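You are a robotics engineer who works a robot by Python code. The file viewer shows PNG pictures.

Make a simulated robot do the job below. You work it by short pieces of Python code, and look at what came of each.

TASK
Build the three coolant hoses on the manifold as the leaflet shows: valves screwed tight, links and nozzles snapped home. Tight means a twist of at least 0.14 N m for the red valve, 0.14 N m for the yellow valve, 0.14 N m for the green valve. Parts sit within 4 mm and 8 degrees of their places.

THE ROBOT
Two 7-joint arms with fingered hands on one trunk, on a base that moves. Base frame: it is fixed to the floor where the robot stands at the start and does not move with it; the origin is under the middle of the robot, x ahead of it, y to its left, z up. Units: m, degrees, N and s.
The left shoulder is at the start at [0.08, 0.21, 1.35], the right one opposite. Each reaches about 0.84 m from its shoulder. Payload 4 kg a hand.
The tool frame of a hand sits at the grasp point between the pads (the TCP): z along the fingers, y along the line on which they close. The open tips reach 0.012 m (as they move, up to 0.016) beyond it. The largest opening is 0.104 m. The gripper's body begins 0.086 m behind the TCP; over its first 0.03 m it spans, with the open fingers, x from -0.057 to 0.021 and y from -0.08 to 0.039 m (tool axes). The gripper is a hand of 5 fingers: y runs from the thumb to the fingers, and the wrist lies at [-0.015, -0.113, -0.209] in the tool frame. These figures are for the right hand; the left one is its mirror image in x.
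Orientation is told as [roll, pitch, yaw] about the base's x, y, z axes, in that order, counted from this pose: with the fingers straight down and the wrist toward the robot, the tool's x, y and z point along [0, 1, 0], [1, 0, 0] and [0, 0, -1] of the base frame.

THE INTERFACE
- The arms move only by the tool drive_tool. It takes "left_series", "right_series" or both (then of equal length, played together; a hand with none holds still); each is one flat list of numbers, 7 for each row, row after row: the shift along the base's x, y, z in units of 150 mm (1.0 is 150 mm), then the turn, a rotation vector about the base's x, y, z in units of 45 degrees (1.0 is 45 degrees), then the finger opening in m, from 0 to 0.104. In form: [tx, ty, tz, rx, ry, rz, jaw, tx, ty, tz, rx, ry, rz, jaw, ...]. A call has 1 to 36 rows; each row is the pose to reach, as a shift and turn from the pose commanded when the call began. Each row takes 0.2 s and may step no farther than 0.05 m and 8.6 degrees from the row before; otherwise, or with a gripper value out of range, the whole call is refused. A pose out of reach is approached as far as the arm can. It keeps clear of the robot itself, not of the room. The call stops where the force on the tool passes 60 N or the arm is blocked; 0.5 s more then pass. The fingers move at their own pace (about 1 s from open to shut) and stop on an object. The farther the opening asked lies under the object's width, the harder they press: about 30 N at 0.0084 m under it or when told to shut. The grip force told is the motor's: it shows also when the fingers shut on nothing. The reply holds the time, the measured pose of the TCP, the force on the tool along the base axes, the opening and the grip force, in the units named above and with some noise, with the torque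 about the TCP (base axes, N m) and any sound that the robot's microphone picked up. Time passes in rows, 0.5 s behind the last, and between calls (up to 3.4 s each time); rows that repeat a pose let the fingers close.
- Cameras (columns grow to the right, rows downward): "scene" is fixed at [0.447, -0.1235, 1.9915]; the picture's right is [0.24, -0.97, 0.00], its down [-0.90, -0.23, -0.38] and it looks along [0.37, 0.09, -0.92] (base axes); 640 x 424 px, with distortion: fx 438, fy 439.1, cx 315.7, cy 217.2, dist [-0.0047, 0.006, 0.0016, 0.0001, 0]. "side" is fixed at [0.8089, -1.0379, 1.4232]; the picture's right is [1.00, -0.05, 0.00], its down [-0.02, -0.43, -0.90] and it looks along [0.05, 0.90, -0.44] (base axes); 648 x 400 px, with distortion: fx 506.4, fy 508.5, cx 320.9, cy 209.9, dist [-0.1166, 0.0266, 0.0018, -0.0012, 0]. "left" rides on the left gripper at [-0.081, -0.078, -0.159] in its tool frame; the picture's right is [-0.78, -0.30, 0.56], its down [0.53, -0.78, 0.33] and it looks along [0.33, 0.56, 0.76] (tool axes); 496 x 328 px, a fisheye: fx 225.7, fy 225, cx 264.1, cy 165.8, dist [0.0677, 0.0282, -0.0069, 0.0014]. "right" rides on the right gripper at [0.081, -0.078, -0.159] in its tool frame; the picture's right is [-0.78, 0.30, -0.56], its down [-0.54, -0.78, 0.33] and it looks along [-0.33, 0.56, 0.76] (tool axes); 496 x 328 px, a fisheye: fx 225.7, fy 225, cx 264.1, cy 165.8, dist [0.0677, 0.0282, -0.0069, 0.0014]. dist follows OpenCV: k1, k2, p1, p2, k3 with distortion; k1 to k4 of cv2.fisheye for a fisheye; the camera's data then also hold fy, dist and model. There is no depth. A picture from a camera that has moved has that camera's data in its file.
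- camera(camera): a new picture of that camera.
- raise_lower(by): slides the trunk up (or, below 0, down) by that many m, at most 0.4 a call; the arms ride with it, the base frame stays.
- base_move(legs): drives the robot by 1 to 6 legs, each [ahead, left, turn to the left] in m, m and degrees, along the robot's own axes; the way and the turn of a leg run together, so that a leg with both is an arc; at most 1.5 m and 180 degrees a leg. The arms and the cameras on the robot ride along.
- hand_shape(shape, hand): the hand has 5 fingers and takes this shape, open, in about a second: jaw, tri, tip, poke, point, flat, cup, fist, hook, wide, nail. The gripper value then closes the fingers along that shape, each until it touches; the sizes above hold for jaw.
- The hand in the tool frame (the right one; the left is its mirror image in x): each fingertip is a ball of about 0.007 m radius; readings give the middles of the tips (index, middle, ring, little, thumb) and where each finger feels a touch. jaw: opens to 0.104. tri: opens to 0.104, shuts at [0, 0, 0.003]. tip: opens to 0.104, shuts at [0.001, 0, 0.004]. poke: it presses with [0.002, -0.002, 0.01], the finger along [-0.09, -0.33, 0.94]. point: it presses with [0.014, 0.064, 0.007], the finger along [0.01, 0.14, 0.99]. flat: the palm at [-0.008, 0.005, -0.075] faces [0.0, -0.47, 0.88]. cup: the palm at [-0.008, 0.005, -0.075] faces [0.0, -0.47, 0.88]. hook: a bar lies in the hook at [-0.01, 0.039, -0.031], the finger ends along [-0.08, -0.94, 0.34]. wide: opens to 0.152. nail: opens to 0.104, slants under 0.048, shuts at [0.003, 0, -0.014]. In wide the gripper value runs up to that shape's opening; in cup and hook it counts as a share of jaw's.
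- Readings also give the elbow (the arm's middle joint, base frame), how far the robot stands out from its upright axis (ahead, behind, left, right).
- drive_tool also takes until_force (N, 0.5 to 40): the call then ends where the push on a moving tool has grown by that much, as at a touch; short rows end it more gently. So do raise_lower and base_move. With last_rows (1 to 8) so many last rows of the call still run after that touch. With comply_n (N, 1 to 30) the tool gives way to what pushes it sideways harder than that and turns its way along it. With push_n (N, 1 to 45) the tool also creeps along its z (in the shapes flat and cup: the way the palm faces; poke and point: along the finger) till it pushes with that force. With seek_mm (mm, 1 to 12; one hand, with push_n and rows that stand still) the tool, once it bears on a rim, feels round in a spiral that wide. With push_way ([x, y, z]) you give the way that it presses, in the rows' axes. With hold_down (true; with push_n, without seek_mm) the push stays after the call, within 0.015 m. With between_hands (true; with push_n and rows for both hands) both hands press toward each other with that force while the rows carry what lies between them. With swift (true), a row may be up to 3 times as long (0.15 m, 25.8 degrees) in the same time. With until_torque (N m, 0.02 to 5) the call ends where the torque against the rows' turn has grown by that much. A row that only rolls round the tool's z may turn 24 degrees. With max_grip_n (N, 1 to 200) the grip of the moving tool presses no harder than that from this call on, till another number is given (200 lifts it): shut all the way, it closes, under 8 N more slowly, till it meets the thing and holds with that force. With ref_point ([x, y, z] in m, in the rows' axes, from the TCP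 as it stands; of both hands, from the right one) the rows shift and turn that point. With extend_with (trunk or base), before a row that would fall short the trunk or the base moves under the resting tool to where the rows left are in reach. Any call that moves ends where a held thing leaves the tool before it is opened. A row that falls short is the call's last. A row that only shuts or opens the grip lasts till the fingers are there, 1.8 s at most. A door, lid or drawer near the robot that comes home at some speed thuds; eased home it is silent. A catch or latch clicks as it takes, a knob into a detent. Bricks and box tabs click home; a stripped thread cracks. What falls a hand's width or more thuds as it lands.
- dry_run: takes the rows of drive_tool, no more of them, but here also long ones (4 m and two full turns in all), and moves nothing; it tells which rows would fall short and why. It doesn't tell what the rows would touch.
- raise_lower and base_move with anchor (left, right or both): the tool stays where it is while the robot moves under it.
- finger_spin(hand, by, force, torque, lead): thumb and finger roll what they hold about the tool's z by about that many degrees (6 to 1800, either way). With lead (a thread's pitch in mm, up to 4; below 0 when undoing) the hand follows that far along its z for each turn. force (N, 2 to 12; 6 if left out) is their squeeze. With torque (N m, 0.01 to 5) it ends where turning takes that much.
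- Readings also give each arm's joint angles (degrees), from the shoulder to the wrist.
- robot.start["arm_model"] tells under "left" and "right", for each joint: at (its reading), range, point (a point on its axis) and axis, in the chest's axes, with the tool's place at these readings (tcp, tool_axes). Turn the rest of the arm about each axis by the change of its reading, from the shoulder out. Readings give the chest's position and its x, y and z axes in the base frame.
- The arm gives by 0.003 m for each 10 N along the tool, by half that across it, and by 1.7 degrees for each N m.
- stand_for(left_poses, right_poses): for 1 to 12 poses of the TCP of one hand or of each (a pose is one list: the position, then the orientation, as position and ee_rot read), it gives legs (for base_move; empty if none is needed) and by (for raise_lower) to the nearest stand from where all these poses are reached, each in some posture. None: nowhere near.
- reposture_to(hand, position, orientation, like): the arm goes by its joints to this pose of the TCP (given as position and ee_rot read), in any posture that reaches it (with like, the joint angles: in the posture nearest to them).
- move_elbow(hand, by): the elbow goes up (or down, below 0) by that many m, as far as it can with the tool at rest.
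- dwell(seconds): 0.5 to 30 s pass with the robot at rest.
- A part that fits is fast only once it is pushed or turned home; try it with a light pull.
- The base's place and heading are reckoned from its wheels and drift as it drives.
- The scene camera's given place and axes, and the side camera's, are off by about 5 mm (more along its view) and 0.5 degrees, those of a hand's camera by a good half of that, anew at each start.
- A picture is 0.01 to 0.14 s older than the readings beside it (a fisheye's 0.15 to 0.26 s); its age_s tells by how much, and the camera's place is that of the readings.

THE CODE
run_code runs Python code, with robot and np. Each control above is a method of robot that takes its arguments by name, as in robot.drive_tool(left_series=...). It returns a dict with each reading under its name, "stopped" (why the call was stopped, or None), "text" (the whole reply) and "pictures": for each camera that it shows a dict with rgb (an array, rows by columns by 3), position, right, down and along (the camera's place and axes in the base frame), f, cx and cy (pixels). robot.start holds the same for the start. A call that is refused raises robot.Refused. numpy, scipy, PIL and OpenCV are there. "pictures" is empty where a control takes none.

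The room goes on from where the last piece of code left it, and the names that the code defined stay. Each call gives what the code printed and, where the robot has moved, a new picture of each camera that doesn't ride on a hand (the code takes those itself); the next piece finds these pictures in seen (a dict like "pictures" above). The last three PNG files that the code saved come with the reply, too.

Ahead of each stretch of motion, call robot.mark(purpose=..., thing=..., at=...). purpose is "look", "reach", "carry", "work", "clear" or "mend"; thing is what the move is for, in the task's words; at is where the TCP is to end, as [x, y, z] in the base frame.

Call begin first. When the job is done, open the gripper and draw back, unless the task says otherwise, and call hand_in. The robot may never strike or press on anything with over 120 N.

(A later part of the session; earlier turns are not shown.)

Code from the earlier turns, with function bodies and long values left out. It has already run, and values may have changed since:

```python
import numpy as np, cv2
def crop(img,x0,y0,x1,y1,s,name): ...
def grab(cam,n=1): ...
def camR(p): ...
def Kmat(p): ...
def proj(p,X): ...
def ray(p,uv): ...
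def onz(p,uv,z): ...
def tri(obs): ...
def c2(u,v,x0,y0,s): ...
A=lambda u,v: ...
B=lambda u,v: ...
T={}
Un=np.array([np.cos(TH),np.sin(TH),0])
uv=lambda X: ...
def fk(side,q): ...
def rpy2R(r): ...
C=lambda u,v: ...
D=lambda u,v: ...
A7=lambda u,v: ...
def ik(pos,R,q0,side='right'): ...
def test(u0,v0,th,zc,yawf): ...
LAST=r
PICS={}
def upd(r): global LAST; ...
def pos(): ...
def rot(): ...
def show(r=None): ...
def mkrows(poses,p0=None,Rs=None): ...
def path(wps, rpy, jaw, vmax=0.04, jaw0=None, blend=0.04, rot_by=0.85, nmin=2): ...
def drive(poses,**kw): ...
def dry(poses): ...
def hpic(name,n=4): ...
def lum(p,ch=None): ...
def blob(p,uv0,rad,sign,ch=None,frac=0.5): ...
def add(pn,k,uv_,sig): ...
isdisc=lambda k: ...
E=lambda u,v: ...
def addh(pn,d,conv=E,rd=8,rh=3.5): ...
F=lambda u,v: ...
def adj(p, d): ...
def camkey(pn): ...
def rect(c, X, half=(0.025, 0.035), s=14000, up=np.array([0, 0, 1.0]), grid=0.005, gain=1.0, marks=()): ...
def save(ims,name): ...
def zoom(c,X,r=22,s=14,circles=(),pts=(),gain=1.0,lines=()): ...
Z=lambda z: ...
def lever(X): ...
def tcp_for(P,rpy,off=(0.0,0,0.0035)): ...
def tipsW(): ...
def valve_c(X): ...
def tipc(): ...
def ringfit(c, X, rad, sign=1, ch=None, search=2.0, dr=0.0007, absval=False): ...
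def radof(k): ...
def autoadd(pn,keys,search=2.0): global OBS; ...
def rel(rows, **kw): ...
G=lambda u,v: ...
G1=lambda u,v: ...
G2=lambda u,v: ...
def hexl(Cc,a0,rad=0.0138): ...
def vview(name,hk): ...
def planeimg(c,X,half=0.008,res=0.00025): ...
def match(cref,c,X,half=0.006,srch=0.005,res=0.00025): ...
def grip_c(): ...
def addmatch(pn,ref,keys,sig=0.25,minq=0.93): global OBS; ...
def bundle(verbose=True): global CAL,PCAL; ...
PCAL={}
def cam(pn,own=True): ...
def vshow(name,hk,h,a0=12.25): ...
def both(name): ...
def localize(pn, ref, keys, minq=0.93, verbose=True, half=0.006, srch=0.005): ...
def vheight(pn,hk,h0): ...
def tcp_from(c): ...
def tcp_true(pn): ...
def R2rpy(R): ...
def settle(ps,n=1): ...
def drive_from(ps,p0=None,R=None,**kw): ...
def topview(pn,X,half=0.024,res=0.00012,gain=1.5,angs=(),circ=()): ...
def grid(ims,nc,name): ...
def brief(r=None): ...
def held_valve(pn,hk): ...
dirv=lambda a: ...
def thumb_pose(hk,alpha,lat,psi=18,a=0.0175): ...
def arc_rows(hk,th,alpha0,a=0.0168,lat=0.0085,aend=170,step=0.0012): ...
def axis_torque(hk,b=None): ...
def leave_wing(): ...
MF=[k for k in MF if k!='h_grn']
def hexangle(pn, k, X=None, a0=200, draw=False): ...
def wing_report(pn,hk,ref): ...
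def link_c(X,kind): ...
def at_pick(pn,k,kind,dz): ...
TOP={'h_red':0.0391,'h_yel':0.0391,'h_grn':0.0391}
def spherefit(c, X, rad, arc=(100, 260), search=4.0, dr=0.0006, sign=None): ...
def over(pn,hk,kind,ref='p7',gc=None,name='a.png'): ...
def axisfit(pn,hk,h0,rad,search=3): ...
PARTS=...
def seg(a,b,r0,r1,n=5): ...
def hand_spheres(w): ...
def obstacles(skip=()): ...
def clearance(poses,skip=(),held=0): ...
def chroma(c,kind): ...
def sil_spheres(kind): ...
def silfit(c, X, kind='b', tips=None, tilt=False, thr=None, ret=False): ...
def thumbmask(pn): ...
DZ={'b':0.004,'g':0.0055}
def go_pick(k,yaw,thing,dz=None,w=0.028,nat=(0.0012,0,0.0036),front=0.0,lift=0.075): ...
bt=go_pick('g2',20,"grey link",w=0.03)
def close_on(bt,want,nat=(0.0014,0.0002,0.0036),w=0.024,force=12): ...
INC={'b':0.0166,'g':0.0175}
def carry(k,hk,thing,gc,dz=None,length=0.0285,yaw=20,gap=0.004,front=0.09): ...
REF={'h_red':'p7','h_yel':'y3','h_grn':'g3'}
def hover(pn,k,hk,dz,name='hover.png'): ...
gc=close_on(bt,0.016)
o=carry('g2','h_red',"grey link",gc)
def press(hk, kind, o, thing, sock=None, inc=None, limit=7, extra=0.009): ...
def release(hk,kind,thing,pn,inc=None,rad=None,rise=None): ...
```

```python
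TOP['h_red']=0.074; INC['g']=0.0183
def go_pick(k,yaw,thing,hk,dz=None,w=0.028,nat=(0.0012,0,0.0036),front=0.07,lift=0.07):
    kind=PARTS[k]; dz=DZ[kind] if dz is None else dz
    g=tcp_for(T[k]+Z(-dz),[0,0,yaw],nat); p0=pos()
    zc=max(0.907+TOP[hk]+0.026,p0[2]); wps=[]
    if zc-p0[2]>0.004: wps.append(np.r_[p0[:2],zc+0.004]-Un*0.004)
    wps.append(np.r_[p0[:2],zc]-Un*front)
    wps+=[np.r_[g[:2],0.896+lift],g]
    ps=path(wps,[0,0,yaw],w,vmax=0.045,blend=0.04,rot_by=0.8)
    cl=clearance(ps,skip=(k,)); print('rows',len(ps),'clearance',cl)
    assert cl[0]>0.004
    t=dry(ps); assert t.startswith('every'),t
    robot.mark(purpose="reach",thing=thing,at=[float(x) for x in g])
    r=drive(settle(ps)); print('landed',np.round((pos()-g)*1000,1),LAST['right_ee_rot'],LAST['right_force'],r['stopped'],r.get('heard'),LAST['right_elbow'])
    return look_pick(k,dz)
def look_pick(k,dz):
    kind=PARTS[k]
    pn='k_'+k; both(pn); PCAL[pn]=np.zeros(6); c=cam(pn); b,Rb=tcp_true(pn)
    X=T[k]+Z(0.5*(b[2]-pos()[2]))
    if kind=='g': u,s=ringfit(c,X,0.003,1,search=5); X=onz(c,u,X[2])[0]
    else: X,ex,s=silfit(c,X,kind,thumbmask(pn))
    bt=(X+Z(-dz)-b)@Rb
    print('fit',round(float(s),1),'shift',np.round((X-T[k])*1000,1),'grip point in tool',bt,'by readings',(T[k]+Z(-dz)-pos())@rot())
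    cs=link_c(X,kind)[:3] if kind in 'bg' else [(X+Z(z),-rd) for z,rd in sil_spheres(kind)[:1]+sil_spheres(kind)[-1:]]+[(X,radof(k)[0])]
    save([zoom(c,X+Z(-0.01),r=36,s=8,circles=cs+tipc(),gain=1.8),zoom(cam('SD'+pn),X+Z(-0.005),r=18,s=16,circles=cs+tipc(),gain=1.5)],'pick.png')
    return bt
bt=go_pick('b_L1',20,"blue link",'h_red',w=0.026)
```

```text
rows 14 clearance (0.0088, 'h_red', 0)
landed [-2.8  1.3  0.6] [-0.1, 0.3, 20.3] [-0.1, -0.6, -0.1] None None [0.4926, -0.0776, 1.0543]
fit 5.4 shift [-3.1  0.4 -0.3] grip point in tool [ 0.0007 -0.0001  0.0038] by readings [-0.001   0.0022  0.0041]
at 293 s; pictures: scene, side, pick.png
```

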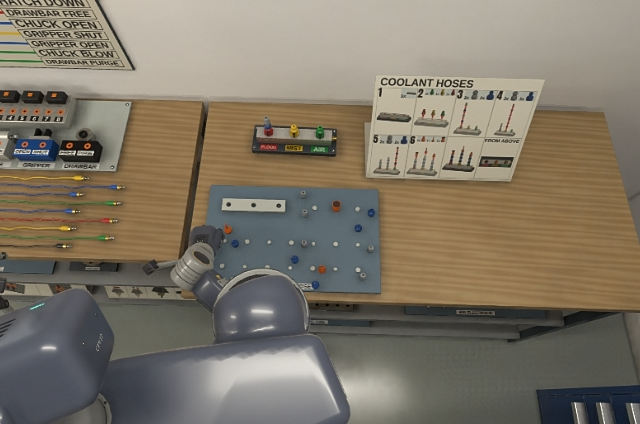

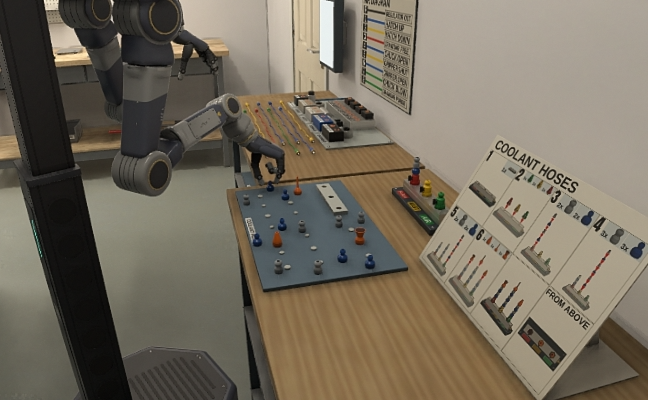

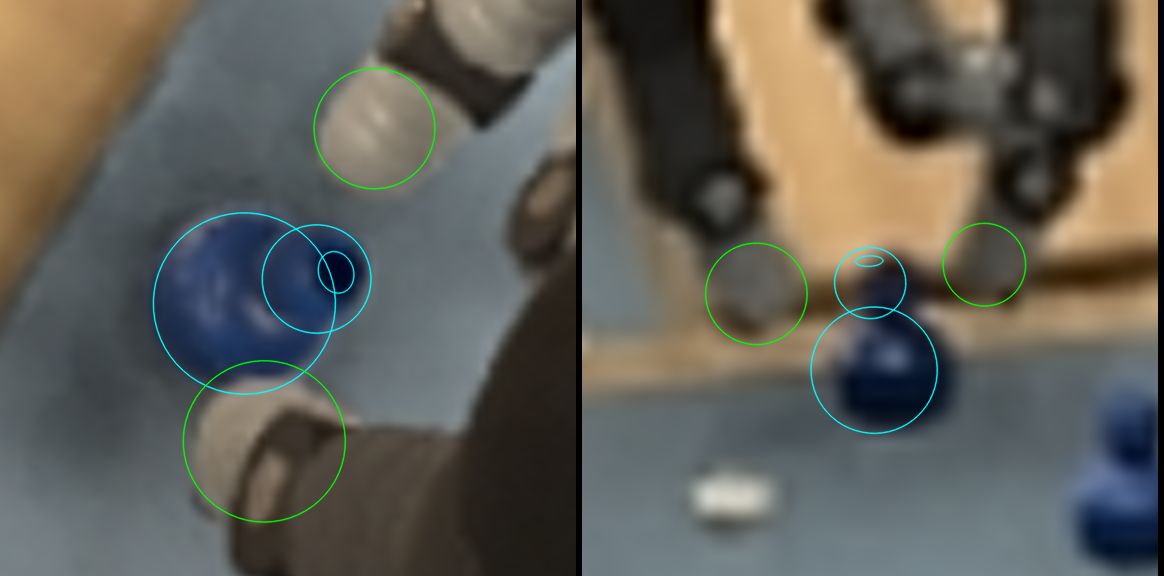

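```python
def close_on(bt,want,nat=(0.0014,0.0002,0.0036),w=0.022,force=6):
    d=rot()@(bt-np.array(nat))
    assert np.linalg.norm(d)<0.005
    rows=[(d,w),(d,0.0)] if np.linalg.norm(d)>0.0009 else [((0,0,0),0.0)]
    r=rel(rows,max_grip_n=force); tc=grip_c()
    print('grip',LAST['right_grasp_force'],LAST['right_grip_width'],tc.tolist(),r.get('heard'),'t',r['time'])
    assert len(tc)==2 and abs(np.linalg.norm(tc[0]-tc[1])-want)<0.0035
    return tc.mean(0)
_drive=drive
def drive(poses,**kw):
    if poses[-1][2]==0.0: kw.setdefault('max_grip_n',11)
    return _drive(poses,**kw)
gc=close_on(np.array([0.0004,0.0016,0.0039]),0.012)
o=carry('b_L1','h_red',"blue link",gc)
```

```text
grip 5.7 0.0059 [[0.0023, 0.0037, 0.0051], [0.0017, -0.0097, 0.0042]] None t 293.9
rows 16 clearance (0.0133, 'h_red', 12) (0.0785, 'h_yel', 1)
landed [-1.  -0.9  0.3] [-0.1, 0.1, 19.8] [1.0, -0.1, -1.0] None None grip 11.5 [[0.0035, 0.0029, 0.0048], [0.0039, -0.0074, 0.0047]]
loc o_b_L1 8 [ 0.9 -0.4 -0.4] [-0.01  0.04  0.09] rms px 0.13
top - lower top: picture [-1.2 -1.3 32.3] hand pose+touch [-1.2 -1.3 32.3] readings [-2.3  0.2 32.1]
at 298 s; pictures: scene, side, hover.png
```

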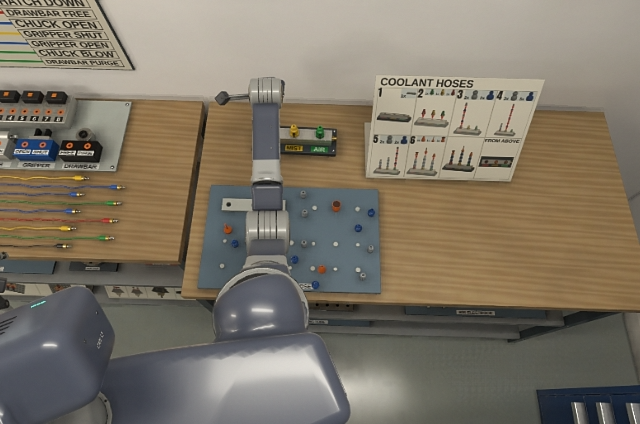

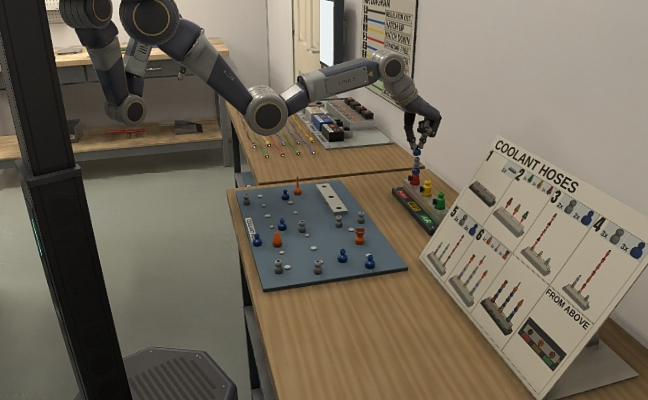

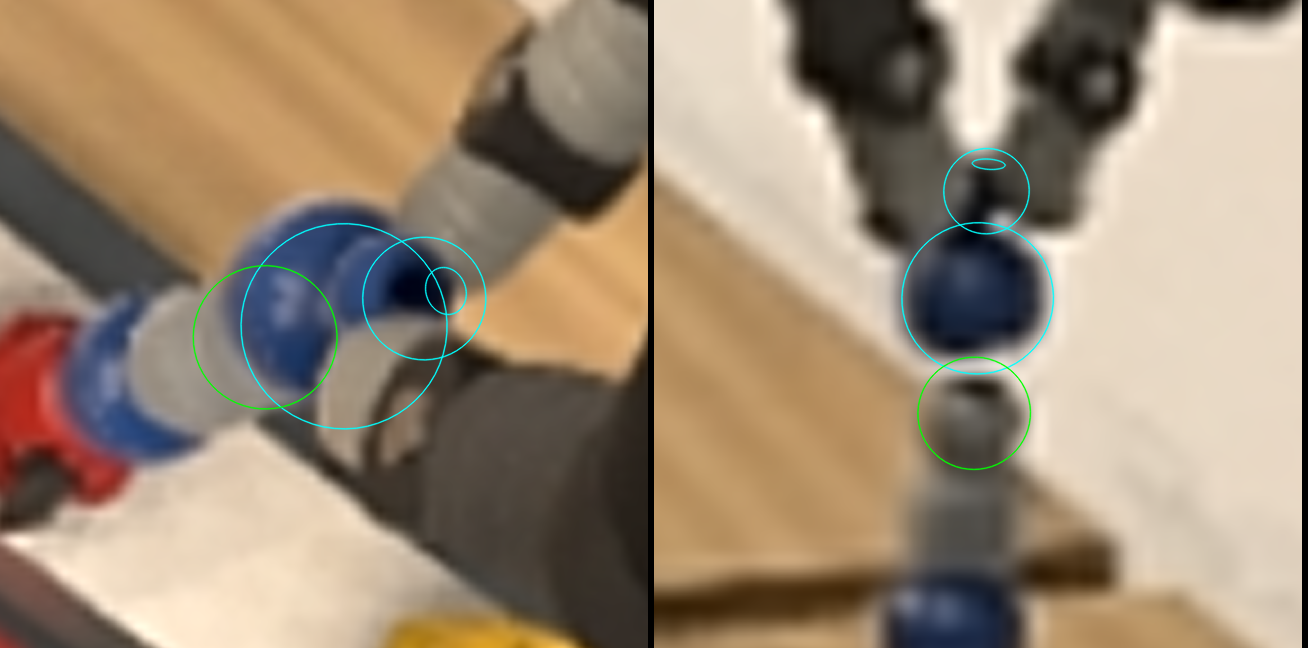

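```python
h=press('h_red','b',np.array([-0.0013,0.0013,0.0325]),"blue link",limit=5,extra=0.007)
o2=hover('s_b_L1','b_L1','h_red',0.004)
if h and 'snap' in h:
    del PARTS['b_L1']; release('h_red','b',"blue link",'r_b_L1')
```

```text
moved [  2.  -2. -18.] expected -15.9 F [0.7, 0.0, 1.1] heard snap | stopped in row 7 (right hand): the force of 7 grip 11.0 [[0.0036, 0.0029, 0.0048], [0.0023, -0.0072, 0.004]]
loc s_b_L1 8 [ 0.8 -0.  -0.3] [-0.    0.01  0.04] rms px 0.13
top - lower top: picture [ 1.1 -2.1 15.3] hand pose+touch [ 1.1 -2.1 15.3] readings [ 0.1 -2.4 14.4]
released [1.1144 0.1803 1.0161] [-0.3, 0.9, 0.6] None None
loc r_b_L1 8 [ 0.6 -0.   0.2] [0.   0.04 0.07] rms px 0.16
at 303 s; pictures: scene, side, hover.png, done.png
```

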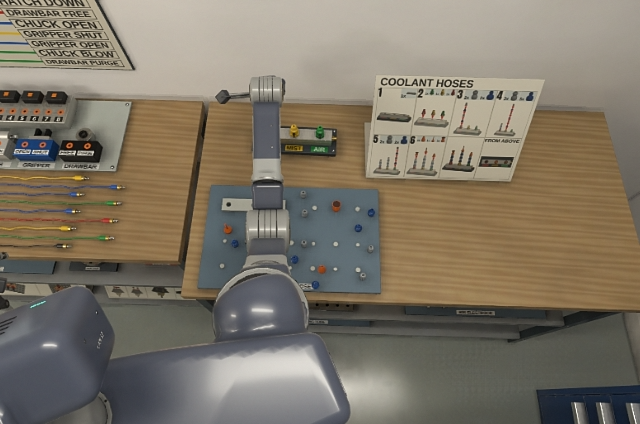

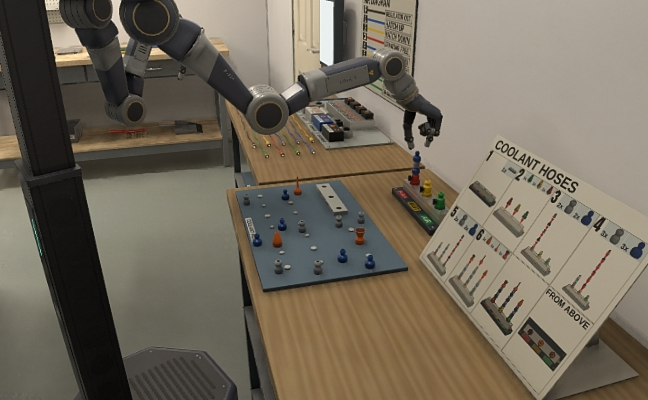

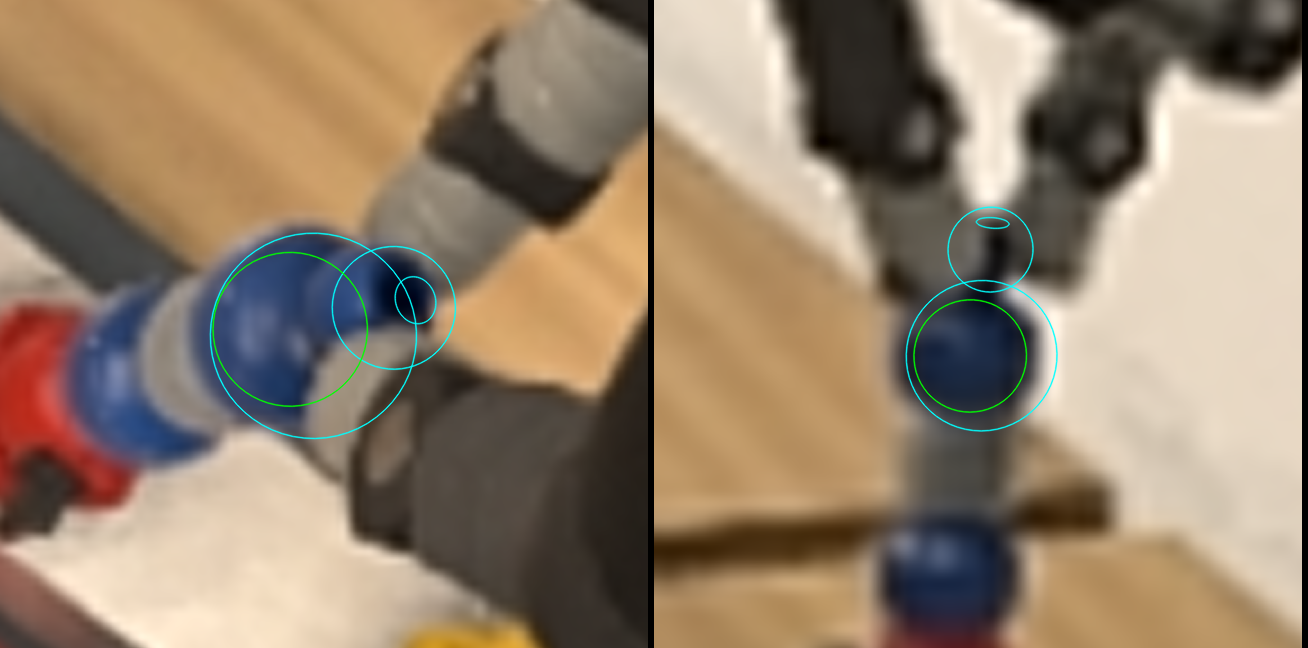

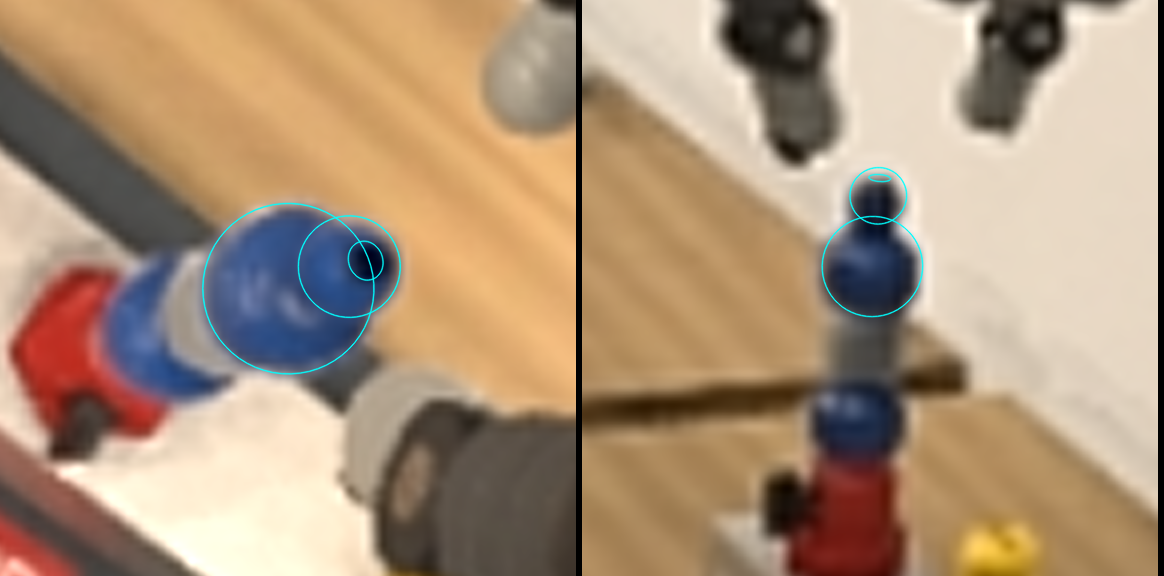

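```python
def hover(pn,k,hk,dz,name='hover.png'):
    kind=PARTS[k]
    both(pn); localize(pn,REF[hk],MF,minq=0.8)
    b,Rb=tcp_true(pn); c=cam(pn); tc=grip_c(); assert len(tc)==2
    gz=0.5*(tc.mean(0)[2]+0.004)
    top=b+Rb@np.array([tc.mean(0)[0]+0.0009,tc.mean(0)[1]+0.0003,gz-dz]); vt=T[hk]+Z(TOP[hk]); t0=top.copy()
    if kind=='g':
        u,s=ringfit(c,top,0.003,1,search=3); top=onz(c,u,top[2])[0]; print('ring',round(s,1))
    print('top - lower top: picture',np.round((top-vt)*1000,1),'hand pose+touch',np.round((t0-vt)*1000,1),'readings',np.round((pos()+rot()@tc.mean(0)+Z(dz)-vt)*1000,1))
    top=0.5*(top+t0)
    lowr,lowd=(0.006,0.004) if kind=='g' else (0.008,0.0055)
    cs=(link_c(top,kind)[:3] if kind in 'bg' else [(top+Z(z),-rd) for z,rd in sil_spheres(kind)[:1]+sil_spheres(kind)[-1:]]+[(top,radof(k)[0])])+[(vt+Z(-lowd),-lowr,(0,255,0))]
    mid=(top+vt)/2+Z(-0.008)
    save([zoom(c,mid,r=32,s=9,circles=cs,gain=1.6),zoom(cam('SD'+pn),mid,r=16,s=18,circles=cs,gain=1.4)],name)
    return top-vt
def rd_bt(k,dz): return (T[k]+Z(-dz)-pos())@rot()
bt=go_pick('g1',20,"grey link",'h_red',w=0.03)
```

```text
rows 16 clearance (0.014, 'h_red', 0)
landed [-0.6 -0.3  0. ] [0.2, -0.2, 20.2] [0.0, 0.7, 0.8] None None [0.4003, -0.1559, 1.1087]
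fit 4.0 shift [0.5 1.6 0.1] grip point in tool [0.0035 0.0008 0.0038] by readings [0.0012 0.0007 0.0036]
at 307 s; pictures: scene, side, pick.png
```

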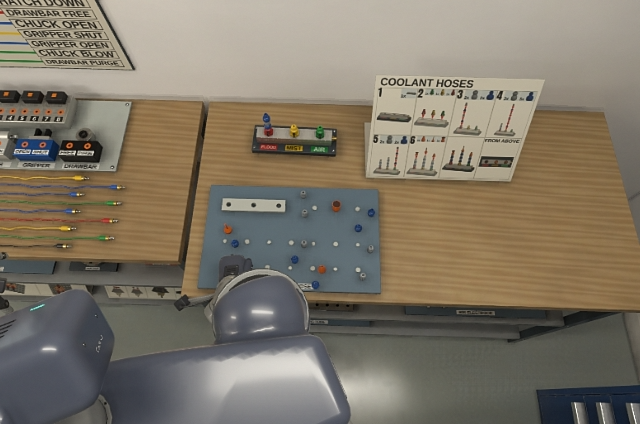

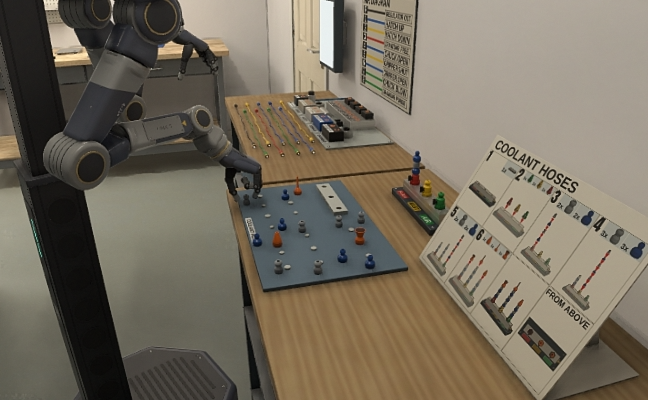

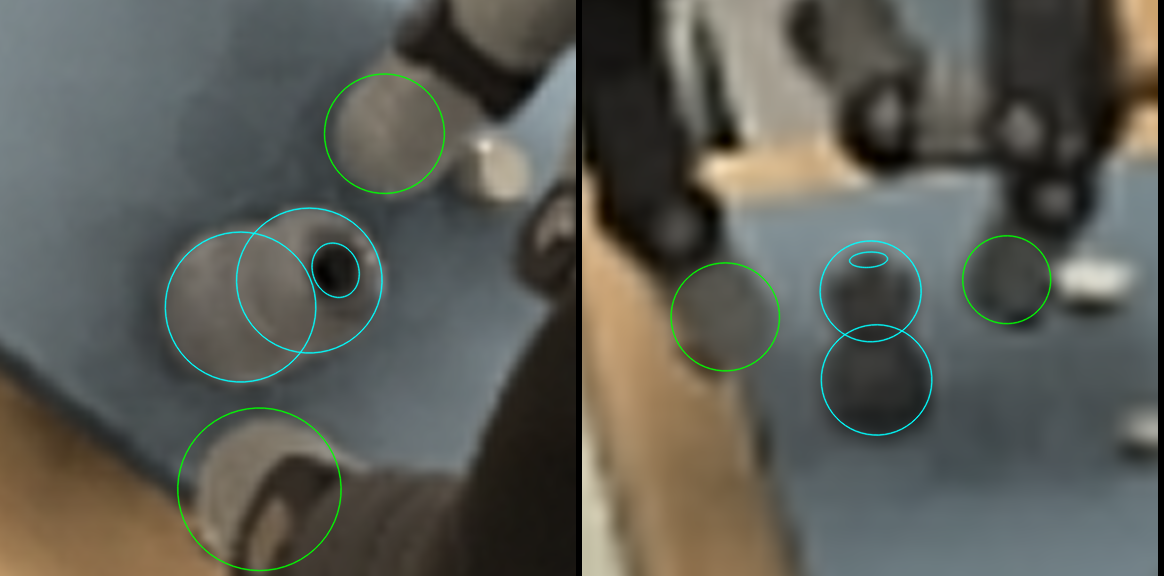

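```python
def drive(poses,**kw):
    if poses[-1][2]==0.0: kw.setdefault('max_grip_n',GRIP)
    return _drive(poses,**kw)
GRIP=10
NATP=(0.0016,-0.0008,0.0036)
gc=close_on(bt,0.016,nat=NATP,w=0.024,force=7)
o=carry('g1','h_red',"grey link",gc)
```

```text
grip 7.0 0.0111 [[0.0009, 0.0062, 0.0037], [-0.0004, -0.0094, 0.0033]] None t 308.9
rows 17 clearance (0.0133, 'h_red', 13) (0.0901, 'h_yel', 1)
landed [ 0.3  1.4 -0.8] [-0.2, 0.0, 19.9] [-0.5, 0.3, 0.1] None None grip 9.7 [[0.002, 0.0062, 0.0045], [0.0014, -0.0089, 0.0029]]
loc o_g1 8 [ 1.2  0.3 -0.9] [-0.04  0.03 -0.02] rms px 0.12
ring 4.8
top - lower top: picture [ 1.5 -1.1 33.5] hand pose+touch [ 1.4 -0.3 33.5] readings [-0.   0.7 32. ]
at 313 s; pictures: scene, side, hover.png
```

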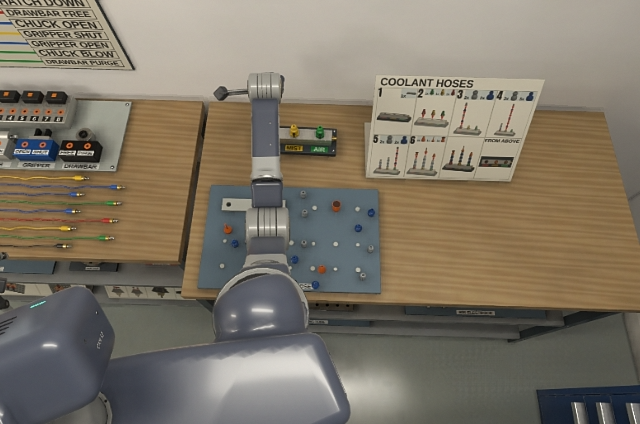

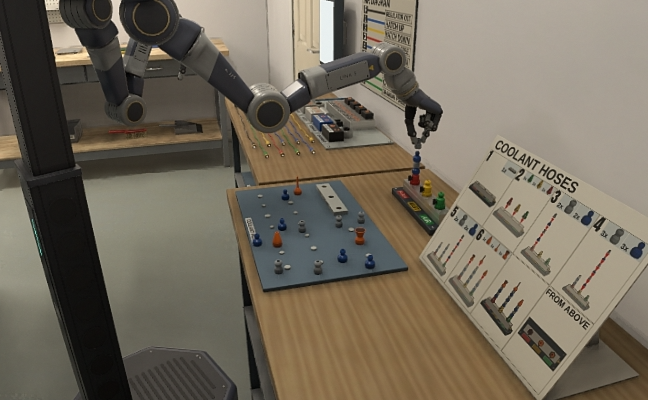

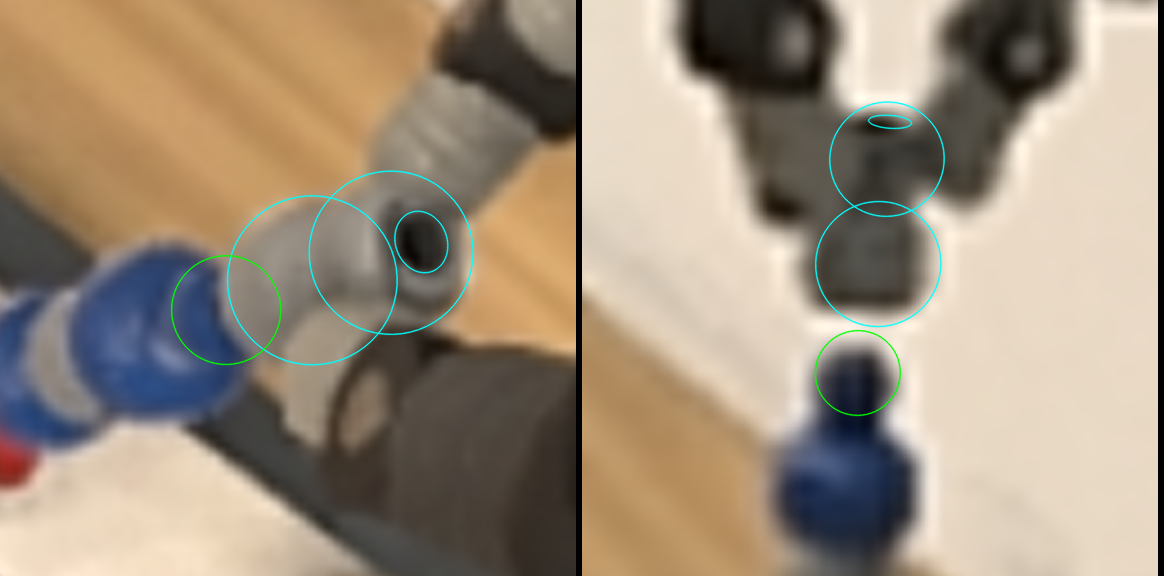

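```python
def finish(k,hk,o,thing,sock=None,inc=None,limit=5,extra=0.007):
    kind=PARTS[k]
    h=press(hk,kind,o,thing,sock=sock,inc=inc,limit=limit,extra=extra)
    if not(h and 'snap' in h):
        hover('s_'+k,k,hk,DZ.get(kind,0.0)); return False
    del PARTS[k]; release(hk,kind,thing,'r_'+k,inc=inc); return True
if finish('g1','h_red',o,"grey link",sock=(0.0005,-0.0004)):
    bt=go_pick('b_L2',-5,"blue link",'h_red',w=0.026)
```

```text
moved [  0.2  -0.3 -17.3] expected -15.2 F [0.9, 0.2, 0.8] heard None |  of 7 grip 9.7 [[0.0018, 0.0065, 0.0041], [0.0004, -0.009, 0.0029]]
loc s_g1 8 [ 0.3  0.3 -0.9] [-0.06  0.    0.08] rms px 0.16
ring 5.3
top - lower top: picture [ 0.   0.7 15.3] hand pose+touch [ 0.3  0.6 15.3] readings [ 0.5 -0.1 14.9]
at 315 s; pictures: scene, side, hover.png
```

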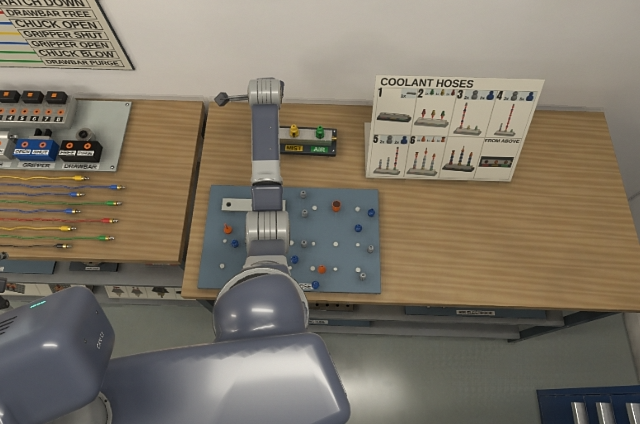

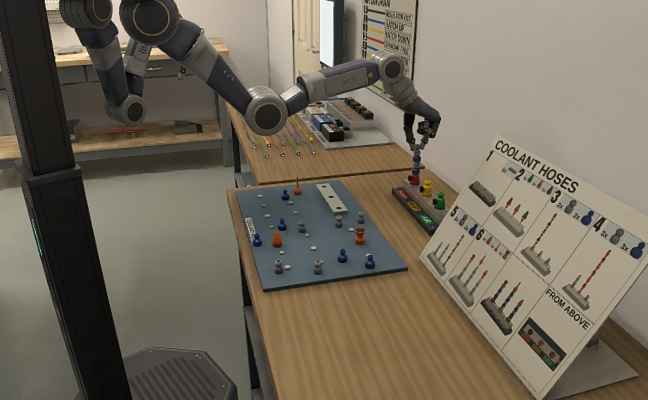

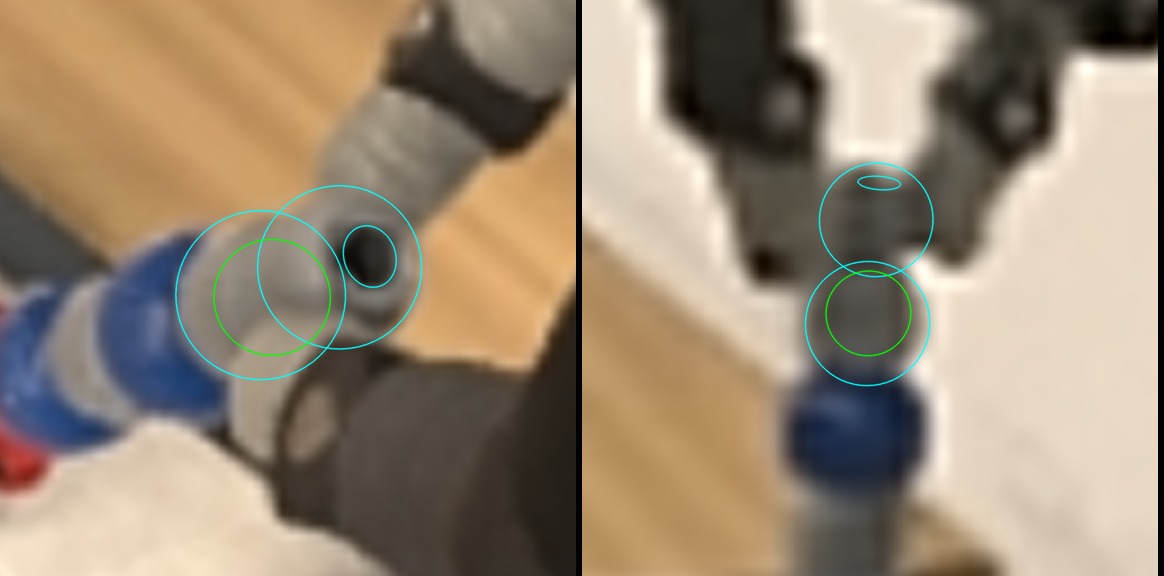

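```python
p0=pos()
r=rel([(Z(-0.002*i),0) for i in range(1,5)],until_force=5); brief(); print(pos()-p0)
o2=hover('s2_g1','g1','h_red',0.0055)
if r.get('heard')=='snap':
    del PARTS['g1']; release('h_red','g',"grey link",'r_g1',inc=0.0155)
    crop(PICS['SDr_g1'][0]['rgb'],390,125,450,205,12,'a.png')
```

```text
316.1 [1.1148, 0.183, 1.0105] [-0.4, -0.5, 19.7] F [-0.9, -1.1, 2.7] None M [-0.01, -0.03, -0.03] w 0.0108 g 10.0 
   tips [[0.0025, 0.0099, 0.0051], [-0.0095, -0.0023, -0.0596], [0.0013, -0.0139, 0.0033]] 
   touch [[0.0017, 0.0059, 0.0038], None, None, None, [0.0013, -0.0081, 0.0027]] stopped in row 4 (right hand): the force on the tool changed by as much as was asked; the commanded pose now lies on the row's line, as far along as the tool got [('heard', 'snap')]
[ 0.0004 -0.0003  0.    ]
loc s2_g1 8 [ 1.6 -0.5 -0.3] [0.01 0.07 0.12] rms px 0.14
ring 5.0
top - lower top: picture [ 1.1 -0.  15.3] hand pose+touch [ 1.3  0.8 15.3] readings [ 0.9  0.  15.1]
released [1.1142 0.1834 1.032 ] [-0.3, -0.8, -0.3] None None
loc r_g1 8 [ 0.8 -0.6  0. ] [0.02 0.08 0.06] rms px 0.12
axis fit (array([-0.0002, -0.0004,  0.1084]), np.float64(5.9)) expected 0.1061
at 318 s; pictures: scene, side, hover.png, done.png, a.png
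```

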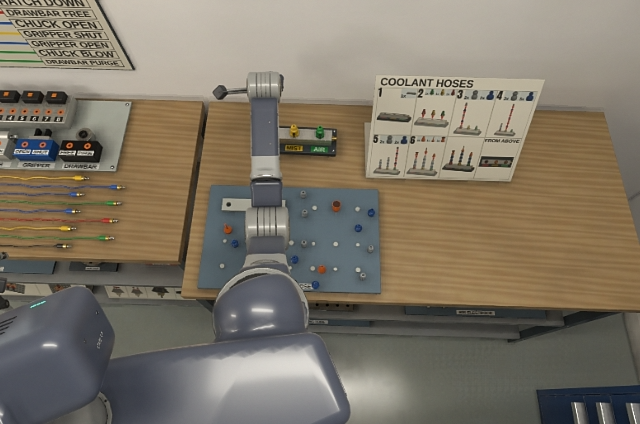

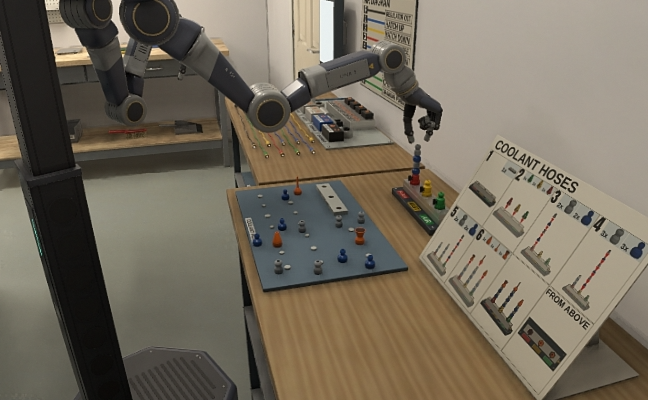

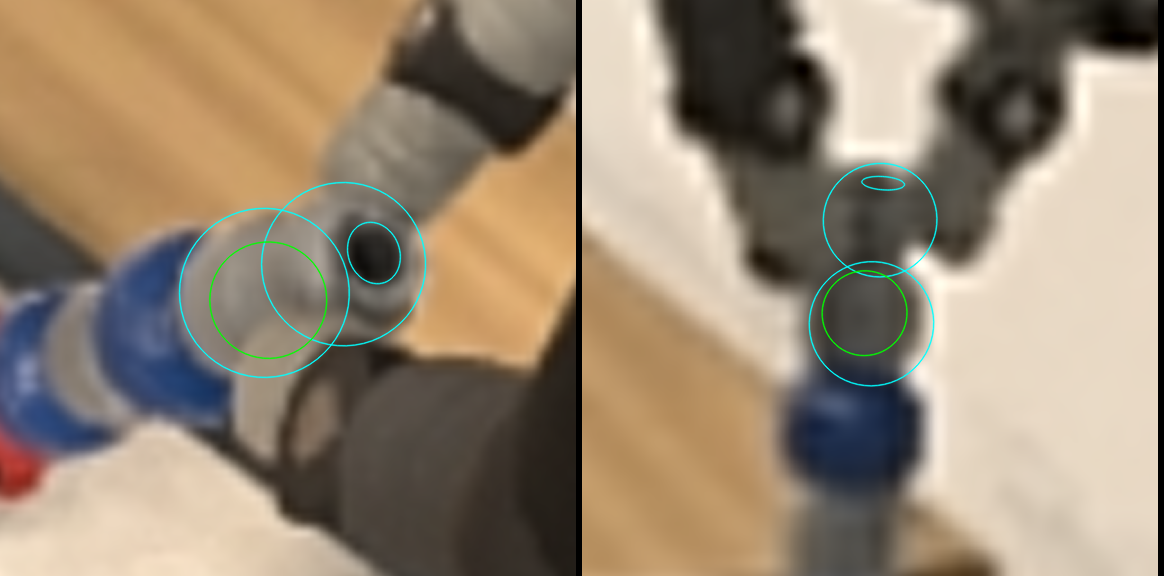

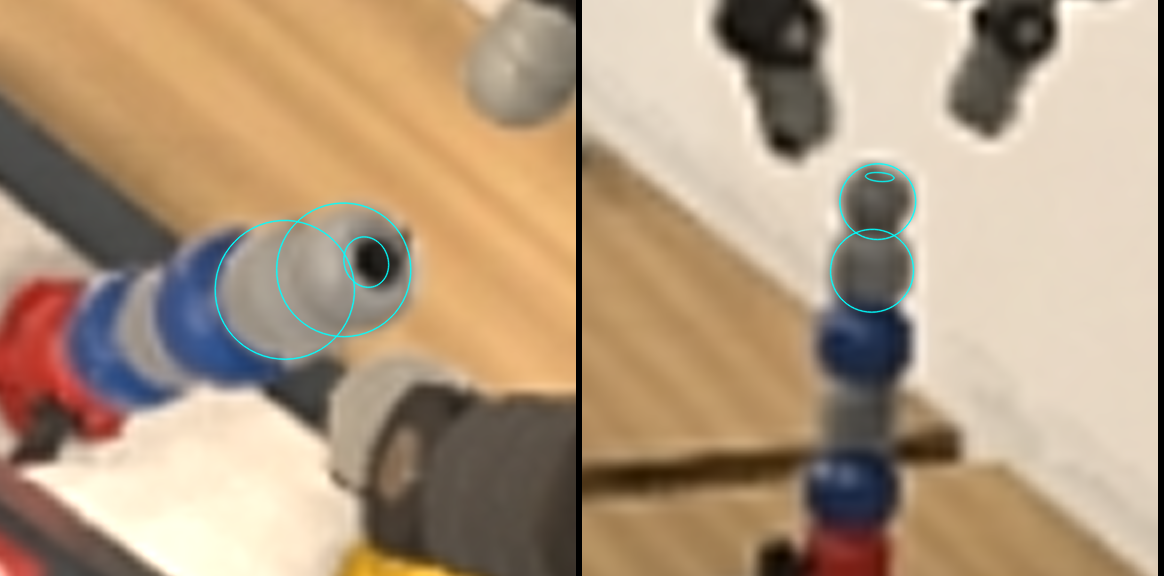

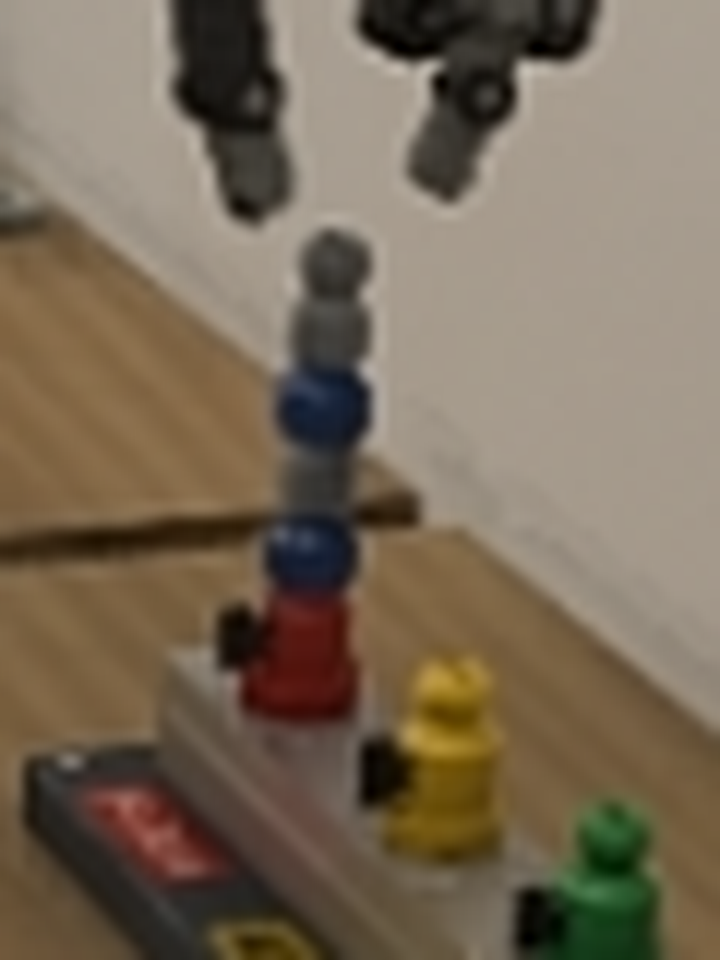

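```python
TOP['h_red']=0.107; INC['b']=0.0164; INC['g']=0.0175
def finish(k,hk,o,thing,sock=None,inc=None,limit=5.5,extra=0.016):
    kind=PARTS[k]
    h=press(hk,kind,o,thing,sock=sock,inc=inc,limit=limit,extra=extra)
    if not(h and 'snap' in h):
        hover('s_'+k,k,hk,DZ.get(kind,0.0)); return False
    del PARTS[k]; release(hk,kind,thing,'r_'+k,inc=inc); return True
bt=go_pick('b_L2',-3,"blue link",'h_red',w=0.026,nat=(0.0014,-0.0008,0.0036))
```

```text
rows 13 clearance (0.0138, 'h_red', 0)
landed [-2.1  0.6 -1.2] [0.1, -0.2, -2.9] [0.0, -0.2, -0.2] None None [0.4876, -0.0771, 1.0576]
fit 4.5 shift [-1.2  1.  -0.3] grip point in tool [ 0.0021 -0.0006  0.0021] by readings [0.0009 0.0013 0.0024]
at 321 s; pictures: scene, side, pick.png
```

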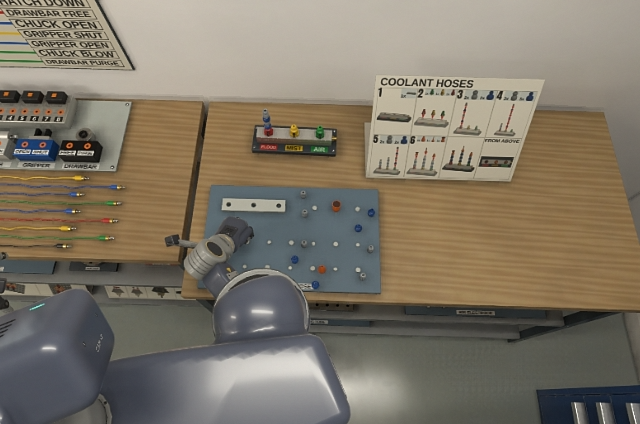

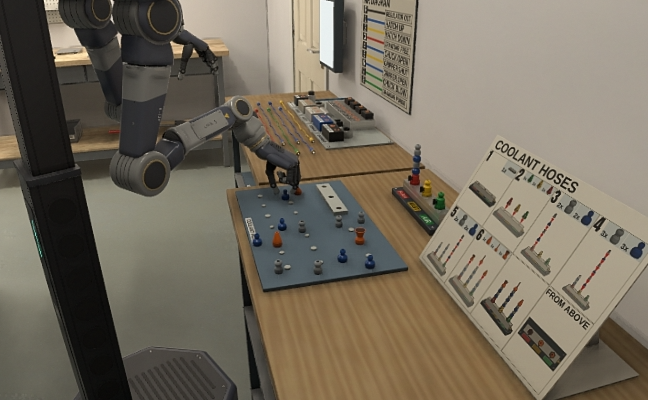

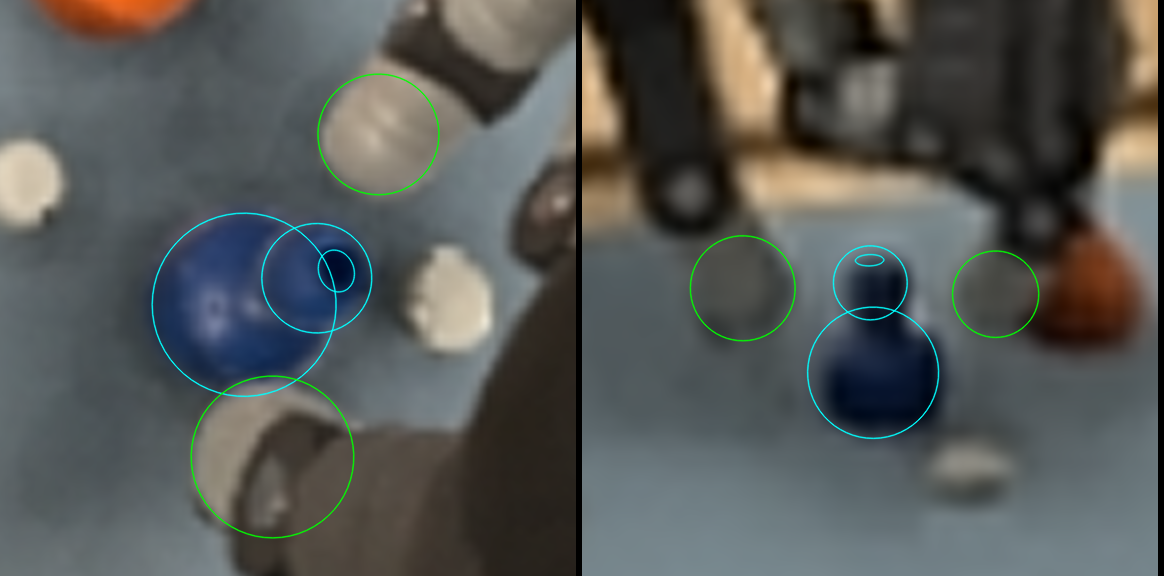

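```python
GRIP=8
gc=close_on(np.array([0.0018,0.0001,0.0023]),0.012,nat=NATP,w=0.022,force=6)
o=carry('b_L2','h_yel',"blue link",gc)
```

```text
grip 5.8 0.0101 [[0.0005, 0.0077, 0.004], [-0.0002, -0.005, 0.0033]] None t 322.7
rows 15 clearance (0.0135, 'h_yel', 11) (0.0556, 'h_red', 0)
landed [-0.1 -1.2 -2.6] [0.1, 0.2, 19.9] [0.0, 0.1, 0.4] None None grip 7.8 [[0.0008, 0.0071, 0.0052], [0.0014, -0.0053, 0.004]]
loc o_b_L2 8 [ 1.1 -0.5  0.4] [0.05 0.12 0.05] rms px 0.16
top - lower top: picture [ 1.7 -2.4 30.7] hand pose+touch [ 1.7 -2.4 30.7] readings [ 0.5 -2.2 29.3]
at 327 s; pictures: scene, side, hover.png
```

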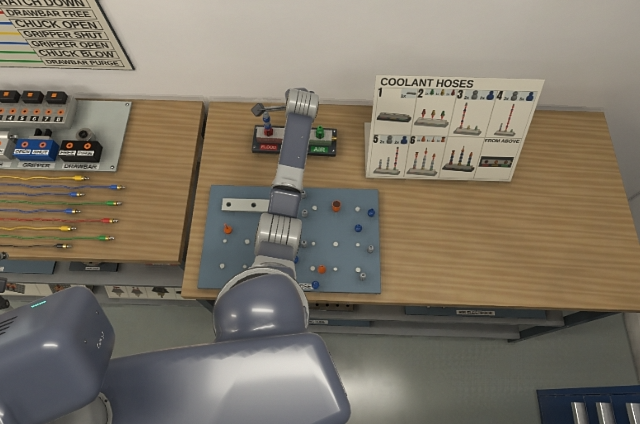

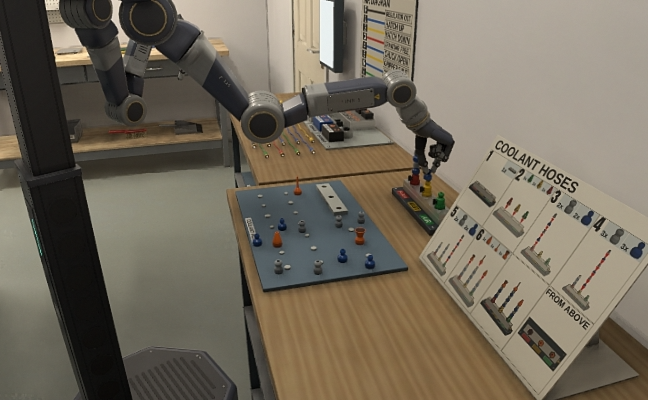

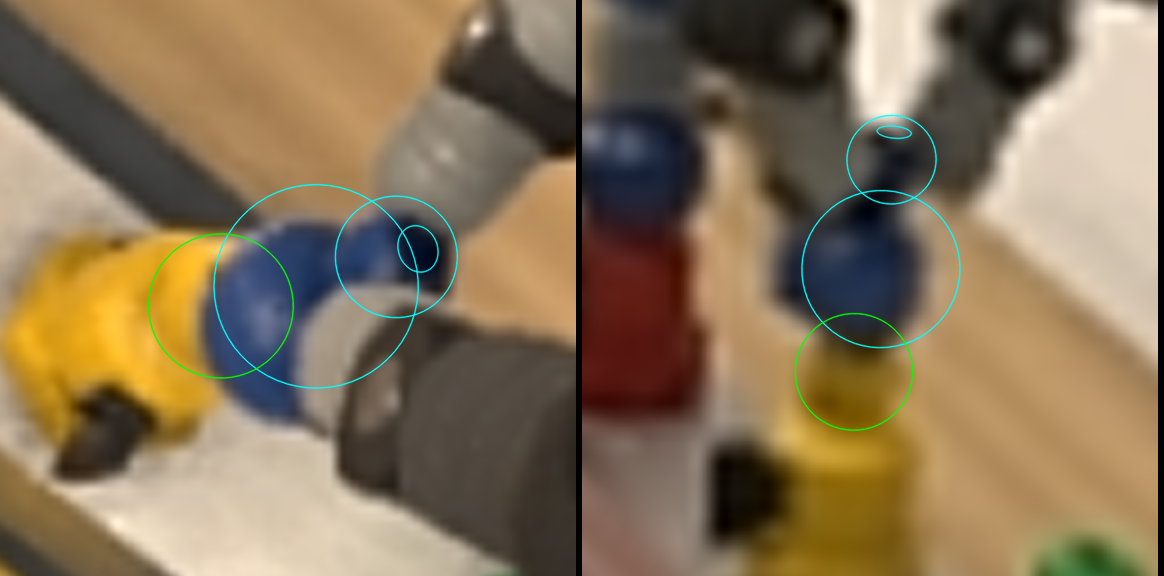

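```python
def upright(lean_tool,shift,pivot):
    # lean_tool: the socket's offset per unit length, tool x and y; turn the hand so that the part hangs straight down
    a=rot()@np.array([lean_tool[0],lean_tool[1],1.0]); a/=np.linalg.norm(a)
    ax=np.cross(a,[0,0,-1.]); ang=np.degrees(np.arcsin(np.linalg.norm(ax))); rv=ax/np.linalg.norm(ax)*ang
    n=max(2,int(np.ceil(ang/6))); rows=[(np.array(shift)*i/n,rv*i/n,0.0) for i in range(1,n+1)]
    return rel(rows+rows[-1:],ref_point=[float(x) for x in rot()@np.array(pivot)])
robot.mark(purpose="carry",thing="blue link",at=[float(x) for x in pos()+[-0.0012,0.0023,0.001]])
r=upright((0.02,-0.235),(-0.0012,0.0023,0.001),(0.002,0.001,0.0045)); brief()
def hover(pn,k,hk,dz,name='hover.png'):
    kind=PARTS[k]
    both(pn); localize(pn,REF[hk],MF,minq=0.8)
    b,Rb=tcp_true(pn); c=cam(pn); tc=grip_c(); assert len(tc)==2
    gz=0.5*(tc.mean(0)[2]+0.004)
    top=b+Rb@np.array([tc.mean(0)[0]+0.0009,tc.mean(0)[1]+0.0003,gz])+Z(dz); vt=T[hk]+Z(TOP[hk]); t0=top.copy()
    if kind=='g':
        u,s=ringfit(c,top,0.003,1,search=3); top=onz(c,u,top[2])[0]; print('ring',round(s,1))
    print('top - lower top: picture',np.round((top-vt)*1000,1),'hand pose+touch',np.round((t0-vt)*1000,1),'readings',np.round((pos()+rot()@tc.mean(0)+Z(dz)-vt)*1000,1))
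    top=0.5*(top+t0)
    lowr,lowd=(0.006,0.004) if kind=='g' else (0.008,0.0055)
    cs=(link_c(top,kind)[:3] if kind in 'bg' else [(top+Z(z),-rd) for z,rd in sil_spheres(kind)[:1]+sil_spheres(kind)[-1:]]+[(top,radof(k)[0])])+[(vt+Z(-lowd),-lowr,(0,255,0))]
    mid=(top+vt)/2+Z(-0.008)
    save([zoom(c,mid,r=32,s=9,circles=cs,gain=1.6),zoom(cam('SD'+pn),mid,r=16,s=18,circles=cs,gain=1.4)],name)
    return top-vt
o=hover('o2_b_L2','b_L2','h_yel',0.004)
```

```text
328.1 [1.1248, 0.1101, 0.9774] [-1.3, -13.0, 20.1] F [-0.5, -0.3, -0.7] None M [-0.02, 0.01, -0.03] w 0.009 g 7.7 
   tips [[0.0005, 0.0114, 0.0041], [-0.0091, -0.0021, -0.0586], [0.0003, -0.01, 0.0017]] 
   touch [[0.0015, 0.0067, 0.005], None, None, None, [0.0019, -0.005, 0.0041]] None []
loc o2_b_L2 6 [ 1.1 -0.8 -0.2] [ 0.08  0.03 -0.01] rms px 0.13
top - lower top: picture [-0.3  1.3 32.5] hand pose+touch [-0.3  1.3 32.5] readings [-0.9  1.9 31.1]
at 328 s; pictures: scene, side, hover.png
```

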